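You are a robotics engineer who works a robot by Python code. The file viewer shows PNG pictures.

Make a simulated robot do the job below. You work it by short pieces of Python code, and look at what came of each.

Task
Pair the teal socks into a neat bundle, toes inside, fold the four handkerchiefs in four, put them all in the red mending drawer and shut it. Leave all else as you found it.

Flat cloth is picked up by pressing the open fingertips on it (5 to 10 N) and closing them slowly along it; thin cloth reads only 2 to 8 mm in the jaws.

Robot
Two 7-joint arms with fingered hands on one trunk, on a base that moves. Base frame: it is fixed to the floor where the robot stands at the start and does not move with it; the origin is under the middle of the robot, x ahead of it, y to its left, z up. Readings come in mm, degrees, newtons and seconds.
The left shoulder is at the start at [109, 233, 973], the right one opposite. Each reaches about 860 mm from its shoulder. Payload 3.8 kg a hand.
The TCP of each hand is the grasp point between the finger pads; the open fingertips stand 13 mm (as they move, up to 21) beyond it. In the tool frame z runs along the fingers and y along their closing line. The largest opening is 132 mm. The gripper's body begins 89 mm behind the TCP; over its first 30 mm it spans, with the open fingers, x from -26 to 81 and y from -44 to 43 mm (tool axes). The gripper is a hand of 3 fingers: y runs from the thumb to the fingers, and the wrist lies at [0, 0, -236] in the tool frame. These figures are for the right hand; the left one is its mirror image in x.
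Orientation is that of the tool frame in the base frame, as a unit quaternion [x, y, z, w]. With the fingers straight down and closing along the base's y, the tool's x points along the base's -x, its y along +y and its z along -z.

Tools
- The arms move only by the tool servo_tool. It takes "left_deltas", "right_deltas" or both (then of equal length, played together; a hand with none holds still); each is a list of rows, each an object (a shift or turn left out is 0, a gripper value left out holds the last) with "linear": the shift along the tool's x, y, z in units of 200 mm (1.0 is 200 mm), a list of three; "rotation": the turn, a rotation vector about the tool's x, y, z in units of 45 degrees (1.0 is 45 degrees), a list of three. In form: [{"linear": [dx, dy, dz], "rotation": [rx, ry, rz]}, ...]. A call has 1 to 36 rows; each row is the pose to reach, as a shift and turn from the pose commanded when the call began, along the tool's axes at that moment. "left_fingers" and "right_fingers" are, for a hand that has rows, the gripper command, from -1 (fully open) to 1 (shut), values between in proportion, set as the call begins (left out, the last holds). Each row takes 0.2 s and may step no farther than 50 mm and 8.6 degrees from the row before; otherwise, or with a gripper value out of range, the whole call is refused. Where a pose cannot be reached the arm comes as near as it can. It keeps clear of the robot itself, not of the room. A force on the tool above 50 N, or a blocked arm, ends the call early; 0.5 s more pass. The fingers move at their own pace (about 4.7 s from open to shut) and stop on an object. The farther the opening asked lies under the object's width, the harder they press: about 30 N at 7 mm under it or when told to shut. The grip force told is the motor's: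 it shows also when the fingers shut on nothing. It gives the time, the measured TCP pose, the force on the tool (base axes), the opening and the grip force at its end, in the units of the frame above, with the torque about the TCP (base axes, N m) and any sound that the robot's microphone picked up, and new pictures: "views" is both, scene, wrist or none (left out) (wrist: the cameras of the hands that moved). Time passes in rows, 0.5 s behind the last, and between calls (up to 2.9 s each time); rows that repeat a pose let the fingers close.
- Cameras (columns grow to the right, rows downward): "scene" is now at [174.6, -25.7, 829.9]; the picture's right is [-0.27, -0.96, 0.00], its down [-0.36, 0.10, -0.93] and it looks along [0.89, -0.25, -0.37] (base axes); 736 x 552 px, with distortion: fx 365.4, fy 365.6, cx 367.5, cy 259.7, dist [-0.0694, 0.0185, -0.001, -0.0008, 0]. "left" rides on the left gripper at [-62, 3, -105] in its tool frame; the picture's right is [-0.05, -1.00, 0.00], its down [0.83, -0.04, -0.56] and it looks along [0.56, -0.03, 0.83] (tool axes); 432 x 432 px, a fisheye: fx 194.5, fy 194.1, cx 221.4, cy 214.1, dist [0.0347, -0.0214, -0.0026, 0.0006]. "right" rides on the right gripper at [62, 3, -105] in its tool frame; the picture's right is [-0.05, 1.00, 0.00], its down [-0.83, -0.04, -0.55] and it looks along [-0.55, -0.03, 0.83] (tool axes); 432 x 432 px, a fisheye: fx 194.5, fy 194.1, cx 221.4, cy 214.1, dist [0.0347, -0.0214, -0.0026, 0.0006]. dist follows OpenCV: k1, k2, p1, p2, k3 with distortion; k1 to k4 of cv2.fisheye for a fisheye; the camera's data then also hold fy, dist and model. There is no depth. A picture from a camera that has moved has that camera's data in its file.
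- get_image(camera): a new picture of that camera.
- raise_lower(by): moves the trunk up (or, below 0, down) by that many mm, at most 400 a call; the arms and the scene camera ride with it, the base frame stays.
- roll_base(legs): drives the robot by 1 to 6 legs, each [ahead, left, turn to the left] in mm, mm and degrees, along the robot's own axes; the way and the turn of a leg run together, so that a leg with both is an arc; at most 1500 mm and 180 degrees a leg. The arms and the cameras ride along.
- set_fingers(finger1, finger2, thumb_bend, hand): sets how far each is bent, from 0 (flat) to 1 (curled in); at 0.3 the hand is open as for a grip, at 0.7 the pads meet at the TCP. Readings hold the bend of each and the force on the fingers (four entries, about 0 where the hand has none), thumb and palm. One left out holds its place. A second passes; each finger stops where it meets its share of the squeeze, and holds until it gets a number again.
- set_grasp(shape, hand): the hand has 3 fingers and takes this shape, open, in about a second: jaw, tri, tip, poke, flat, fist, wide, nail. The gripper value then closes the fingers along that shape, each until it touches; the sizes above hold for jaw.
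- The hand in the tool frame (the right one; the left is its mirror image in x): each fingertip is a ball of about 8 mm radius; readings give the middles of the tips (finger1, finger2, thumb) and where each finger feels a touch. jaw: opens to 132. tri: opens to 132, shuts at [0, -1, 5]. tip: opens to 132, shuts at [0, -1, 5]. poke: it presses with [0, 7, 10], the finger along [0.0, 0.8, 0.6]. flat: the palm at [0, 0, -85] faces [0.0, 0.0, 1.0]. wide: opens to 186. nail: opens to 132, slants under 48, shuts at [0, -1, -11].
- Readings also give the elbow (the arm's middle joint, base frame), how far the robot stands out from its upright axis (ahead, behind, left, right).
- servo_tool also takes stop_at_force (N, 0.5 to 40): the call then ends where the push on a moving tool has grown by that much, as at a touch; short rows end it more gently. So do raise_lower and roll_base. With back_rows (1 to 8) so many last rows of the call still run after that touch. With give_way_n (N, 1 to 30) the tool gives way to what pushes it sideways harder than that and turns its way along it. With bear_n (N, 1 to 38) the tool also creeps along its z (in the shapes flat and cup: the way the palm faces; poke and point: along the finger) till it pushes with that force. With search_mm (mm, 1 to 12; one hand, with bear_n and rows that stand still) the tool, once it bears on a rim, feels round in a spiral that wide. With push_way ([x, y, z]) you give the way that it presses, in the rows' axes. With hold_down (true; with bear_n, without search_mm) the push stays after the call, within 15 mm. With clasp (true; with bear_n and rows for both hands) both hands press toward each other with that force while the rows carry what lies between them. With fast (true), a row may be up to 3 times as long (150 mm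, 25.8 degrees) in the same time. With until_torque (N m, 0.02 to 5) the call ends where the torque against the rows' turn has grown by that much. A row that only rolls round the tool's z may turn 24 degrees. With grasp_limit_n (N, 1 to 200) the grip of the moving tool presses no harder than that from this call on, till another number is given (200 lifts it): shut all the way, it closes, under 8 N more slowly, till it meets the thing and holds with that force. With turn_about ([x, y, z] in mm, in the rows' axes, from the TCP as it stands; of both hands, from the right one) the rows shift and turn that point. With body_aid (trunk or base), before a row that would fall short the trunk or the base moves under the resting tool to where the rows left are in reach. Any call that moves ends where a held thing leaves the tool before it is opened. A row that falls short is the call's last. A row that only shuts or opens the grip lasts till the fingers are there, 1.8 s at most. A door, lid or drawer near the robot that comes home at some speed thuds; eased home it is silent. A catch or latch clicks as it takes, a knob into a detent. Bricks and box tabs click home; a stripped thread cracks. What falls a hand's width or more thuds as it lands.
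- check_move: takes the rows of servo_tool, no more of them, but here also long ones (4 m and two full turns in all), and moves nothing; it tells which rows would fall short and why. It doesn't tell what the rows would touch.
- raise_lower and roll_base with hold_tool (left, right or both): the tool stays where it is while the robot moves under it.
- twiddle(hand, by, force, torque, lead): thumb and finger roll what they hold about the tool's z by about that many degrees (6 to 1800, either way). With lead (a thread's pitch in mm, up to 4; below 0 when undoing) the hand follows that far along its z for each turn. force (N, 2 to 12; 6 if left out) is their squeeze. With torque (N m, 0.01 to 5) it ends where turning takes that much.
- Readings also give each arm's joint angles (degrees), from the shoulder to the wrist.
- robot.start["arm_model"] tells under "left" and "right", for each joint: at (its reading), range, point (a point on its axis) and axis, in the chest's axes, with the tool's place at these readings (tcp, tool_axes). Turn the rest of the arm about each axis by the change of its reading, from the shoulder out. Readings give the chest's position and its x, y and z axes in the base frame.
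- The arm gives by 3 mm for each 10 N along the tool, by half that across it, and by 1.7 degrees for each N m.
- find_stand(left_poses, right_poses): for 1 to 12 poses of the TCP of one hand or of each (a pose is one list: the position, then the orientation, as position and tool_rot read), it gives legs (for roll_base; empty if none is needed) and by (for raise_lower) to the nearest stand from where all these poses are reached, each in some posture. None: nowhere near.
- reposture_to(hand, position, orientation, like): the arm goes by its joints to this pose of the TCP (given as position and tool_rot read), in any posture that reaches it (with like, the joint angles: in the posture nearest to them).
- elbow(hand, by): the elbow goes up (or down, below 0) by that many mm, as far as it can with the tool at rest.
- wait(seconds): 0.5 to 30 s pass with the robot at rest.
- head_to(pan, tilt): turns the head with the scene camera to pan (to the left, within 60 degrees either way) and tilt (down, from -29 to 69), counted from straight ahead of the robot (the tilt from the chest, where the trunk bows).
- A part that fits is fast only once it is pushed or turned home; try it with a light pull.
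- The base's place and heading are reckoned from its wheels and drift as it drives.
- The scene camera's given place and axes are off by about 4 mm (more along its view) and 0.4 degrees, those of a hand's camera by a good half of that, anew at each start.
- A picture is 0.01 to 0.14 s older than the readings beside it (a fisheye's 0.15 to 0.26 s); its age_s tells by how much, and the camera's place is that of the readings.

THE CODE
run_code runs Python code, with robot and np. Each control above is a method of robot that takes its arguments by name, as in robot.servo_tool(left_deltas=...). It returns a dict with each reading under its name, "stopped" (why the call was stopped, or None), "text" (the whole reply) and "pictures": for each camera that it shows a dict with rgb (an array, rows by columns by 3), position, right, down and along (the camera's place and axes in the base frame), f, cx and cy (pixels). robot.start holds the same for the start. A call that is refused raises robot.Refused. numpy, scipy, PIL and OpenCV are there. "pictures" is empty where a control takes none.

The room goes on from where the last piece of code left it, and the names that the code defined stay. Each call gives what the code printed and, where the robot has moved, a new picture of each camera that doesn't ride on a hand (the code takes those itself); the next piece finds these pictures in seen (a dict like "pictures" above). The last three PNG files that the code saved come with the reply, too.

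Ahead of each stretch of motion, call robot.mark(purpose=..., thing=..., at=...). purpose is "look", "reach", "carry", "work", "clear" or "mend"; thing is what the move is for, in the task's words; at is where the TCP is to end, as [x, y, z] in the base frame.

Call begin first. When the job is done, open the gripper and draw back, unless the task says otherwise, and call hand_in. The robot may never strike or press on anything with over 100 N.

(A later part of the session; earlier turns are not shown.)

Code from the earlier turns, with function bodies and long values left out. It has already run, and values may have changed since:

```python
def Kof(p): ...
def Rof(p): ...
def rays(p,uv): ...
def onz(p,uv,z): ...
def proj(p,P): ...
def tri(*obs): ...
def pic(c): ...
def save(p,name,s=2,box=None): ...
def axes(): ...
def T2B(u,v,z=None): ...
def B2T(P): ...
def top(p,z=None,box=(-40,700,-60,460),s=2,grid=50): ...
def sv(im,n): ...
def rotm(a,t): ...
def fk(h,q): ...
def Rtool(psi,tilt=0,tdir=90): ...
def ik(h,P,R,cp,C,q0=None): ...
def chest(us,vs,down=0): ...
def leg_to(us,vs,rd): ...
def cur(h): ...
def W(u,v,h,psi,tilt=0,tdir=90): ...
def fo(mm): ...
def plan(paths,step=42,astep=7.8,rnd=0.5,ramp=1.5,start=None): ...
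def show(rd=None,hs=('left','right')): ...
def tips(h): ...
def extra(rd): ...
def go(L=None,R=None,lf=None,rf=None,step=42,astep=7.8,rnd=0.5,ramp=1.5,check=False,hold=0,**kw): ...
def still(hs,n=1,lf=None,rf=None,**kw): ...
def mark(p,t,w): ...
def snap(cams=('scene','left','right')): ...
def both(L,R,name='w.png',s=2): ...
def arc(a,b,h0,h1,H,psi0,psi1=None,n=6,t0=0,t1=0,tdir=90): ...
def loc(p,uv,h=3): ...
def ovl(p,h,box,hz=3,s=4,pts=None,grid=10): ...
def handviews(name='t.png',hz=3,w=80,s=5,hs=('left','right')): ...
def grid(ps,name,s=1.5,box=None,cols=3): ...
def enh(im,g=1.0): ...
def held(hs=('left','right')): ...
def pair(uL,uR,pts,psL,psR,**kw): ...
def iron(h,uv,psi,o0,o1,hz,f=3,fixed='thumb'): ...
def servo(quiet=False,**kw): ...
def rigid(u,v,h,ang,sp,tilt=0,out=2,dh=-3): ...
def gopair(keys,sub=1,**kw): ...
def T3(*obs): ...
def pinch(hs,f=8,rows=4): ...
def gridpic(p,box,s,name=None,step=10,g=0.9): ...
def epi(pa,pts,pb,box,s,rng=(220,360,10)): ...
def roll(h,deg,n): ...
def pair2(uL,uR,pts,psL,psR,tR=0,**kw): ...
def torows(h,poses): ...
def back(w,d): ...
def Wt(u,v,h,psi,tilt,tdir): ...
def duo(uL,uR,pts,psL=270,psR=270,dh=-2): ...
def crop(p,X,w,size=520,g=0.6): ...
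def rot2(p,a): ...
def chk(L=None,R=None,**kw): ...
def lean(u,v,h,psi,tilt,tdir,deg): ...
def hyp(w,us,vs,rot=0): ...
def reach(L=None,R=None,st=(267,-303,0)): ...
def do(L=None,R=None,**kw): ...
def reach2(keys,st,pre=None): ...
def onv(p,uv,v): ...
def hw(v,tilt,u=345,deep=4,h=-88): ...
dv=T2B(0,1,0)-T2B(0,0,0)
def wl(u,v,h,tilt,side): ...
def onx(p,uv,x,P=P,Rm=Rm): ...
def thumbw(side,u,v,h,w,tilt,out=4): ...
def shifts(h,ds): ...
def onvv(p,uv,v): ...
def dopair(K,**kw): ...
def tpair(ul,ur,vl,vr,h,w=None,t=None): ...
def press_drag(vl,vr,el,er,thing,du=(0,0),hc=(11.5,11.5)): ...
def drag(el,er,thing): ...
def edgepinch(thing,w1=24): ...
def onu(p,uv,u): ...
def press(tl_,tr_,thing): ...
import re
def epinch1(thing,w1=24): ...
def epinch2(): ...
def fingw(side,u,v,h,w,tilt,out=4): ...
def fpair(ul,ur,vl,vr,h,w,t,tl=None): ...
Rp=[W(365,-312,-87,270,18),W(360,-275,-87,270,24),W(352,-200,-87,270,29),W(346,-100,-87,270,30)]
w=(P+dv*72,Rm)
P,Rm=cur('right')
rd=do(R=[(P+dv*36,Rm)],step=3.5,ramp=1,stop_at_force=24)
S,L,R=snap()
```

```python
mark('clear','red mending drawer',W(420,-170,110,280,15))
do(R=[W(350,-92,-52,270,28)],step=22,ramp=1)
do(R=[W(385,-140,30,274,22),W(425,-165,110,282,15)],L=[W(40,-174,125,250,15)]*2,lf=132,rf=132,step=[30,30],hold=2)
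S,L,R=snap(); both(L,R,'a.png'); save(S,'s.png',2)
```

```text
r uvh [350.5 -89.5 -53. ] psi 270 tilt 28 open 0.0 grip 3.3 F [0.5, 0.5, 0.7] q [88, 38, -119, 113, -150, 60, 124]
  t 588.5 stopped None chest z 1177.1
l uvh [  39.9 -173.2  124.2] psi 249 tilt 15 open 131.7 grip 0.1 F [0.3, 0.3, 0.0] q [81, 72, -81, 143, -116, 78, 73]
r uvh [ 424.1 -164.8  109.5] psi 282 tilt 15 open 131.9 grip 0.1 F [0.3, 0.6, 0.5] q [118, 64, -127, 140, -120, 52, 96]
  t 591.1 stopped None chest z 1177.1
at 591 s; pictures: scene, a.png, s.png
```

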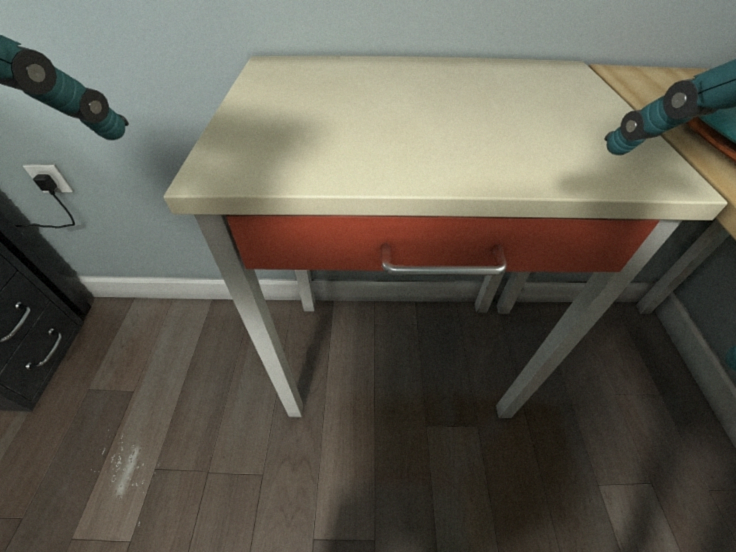

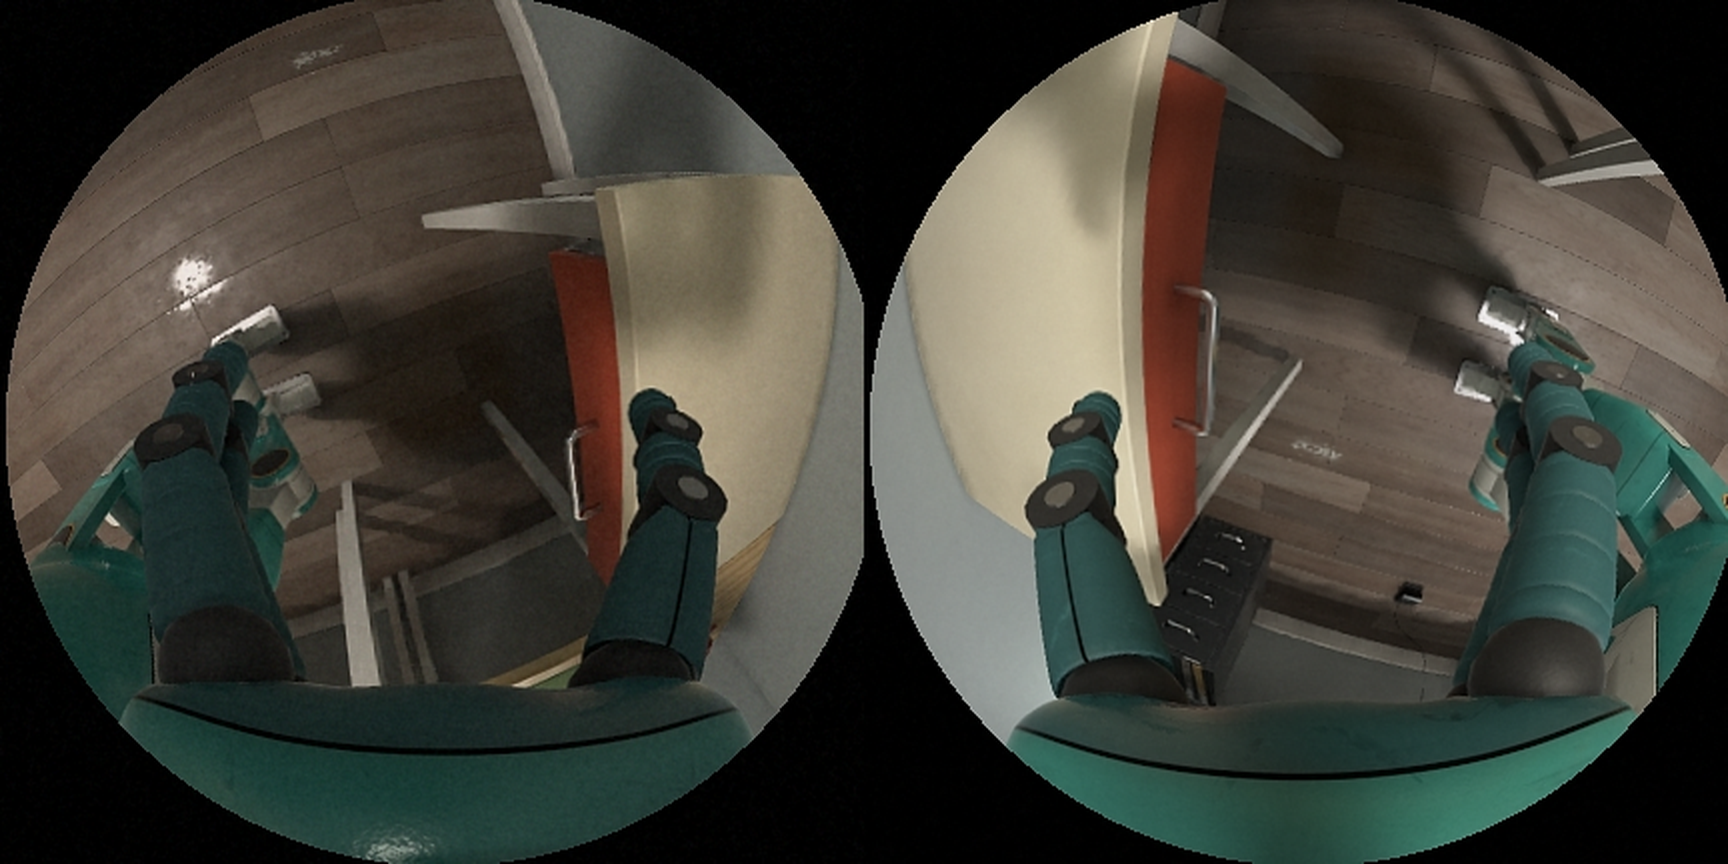

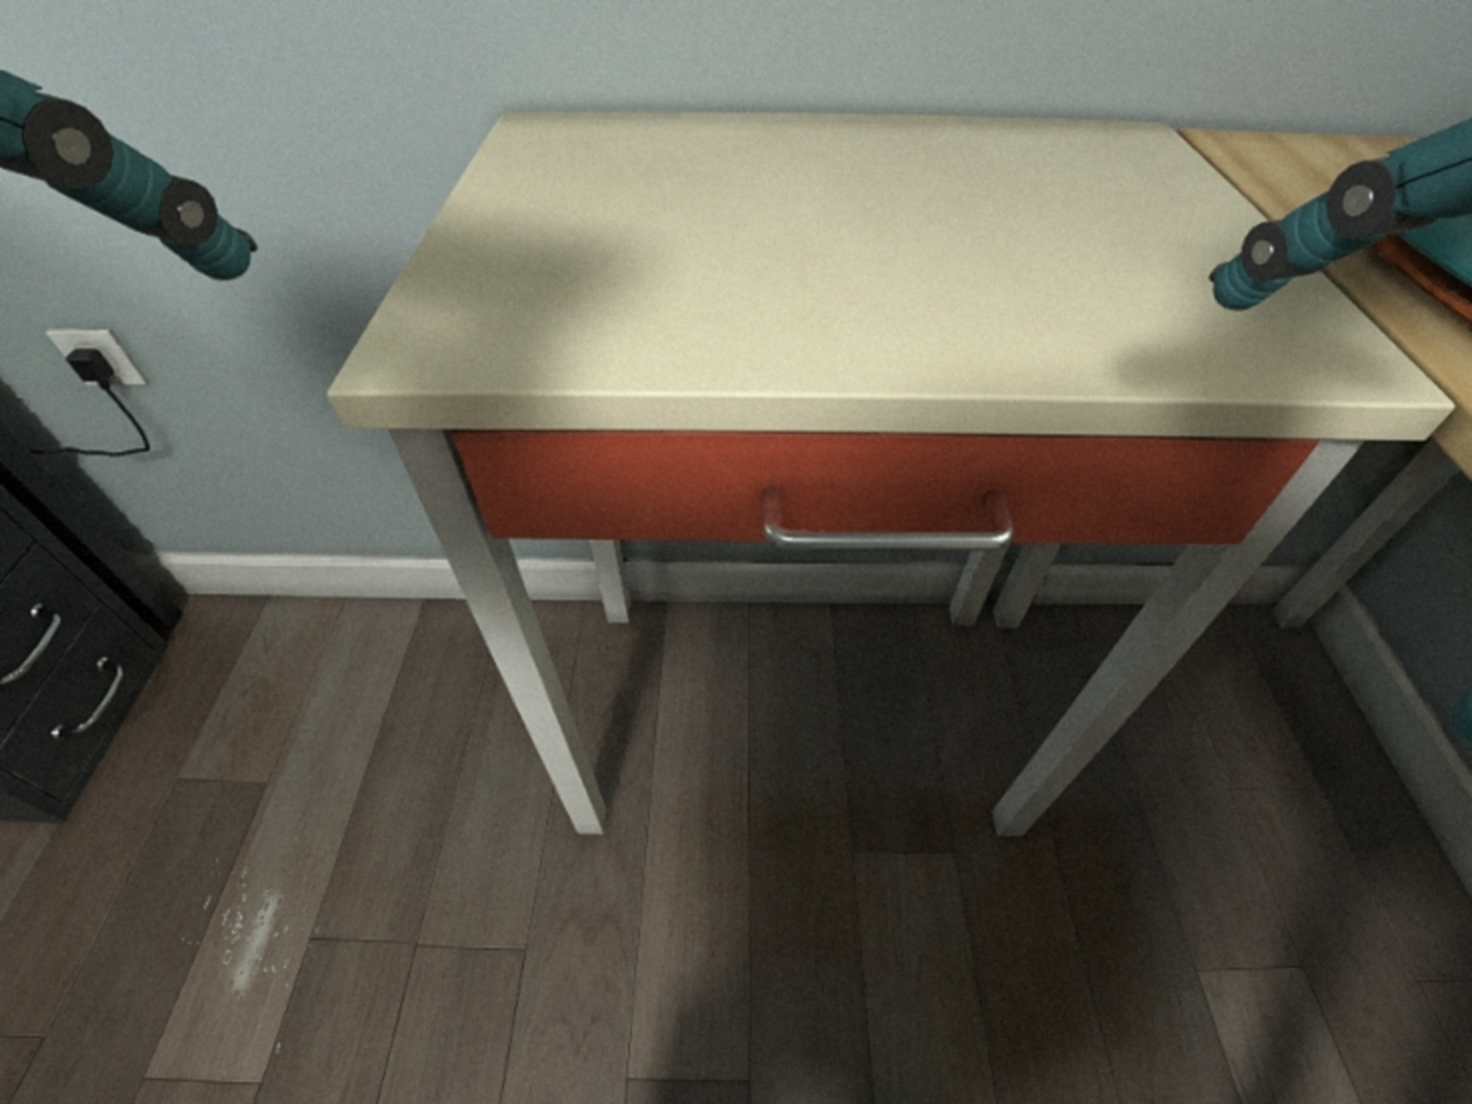

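Request:
hand_in()

```text
Handed in.
```

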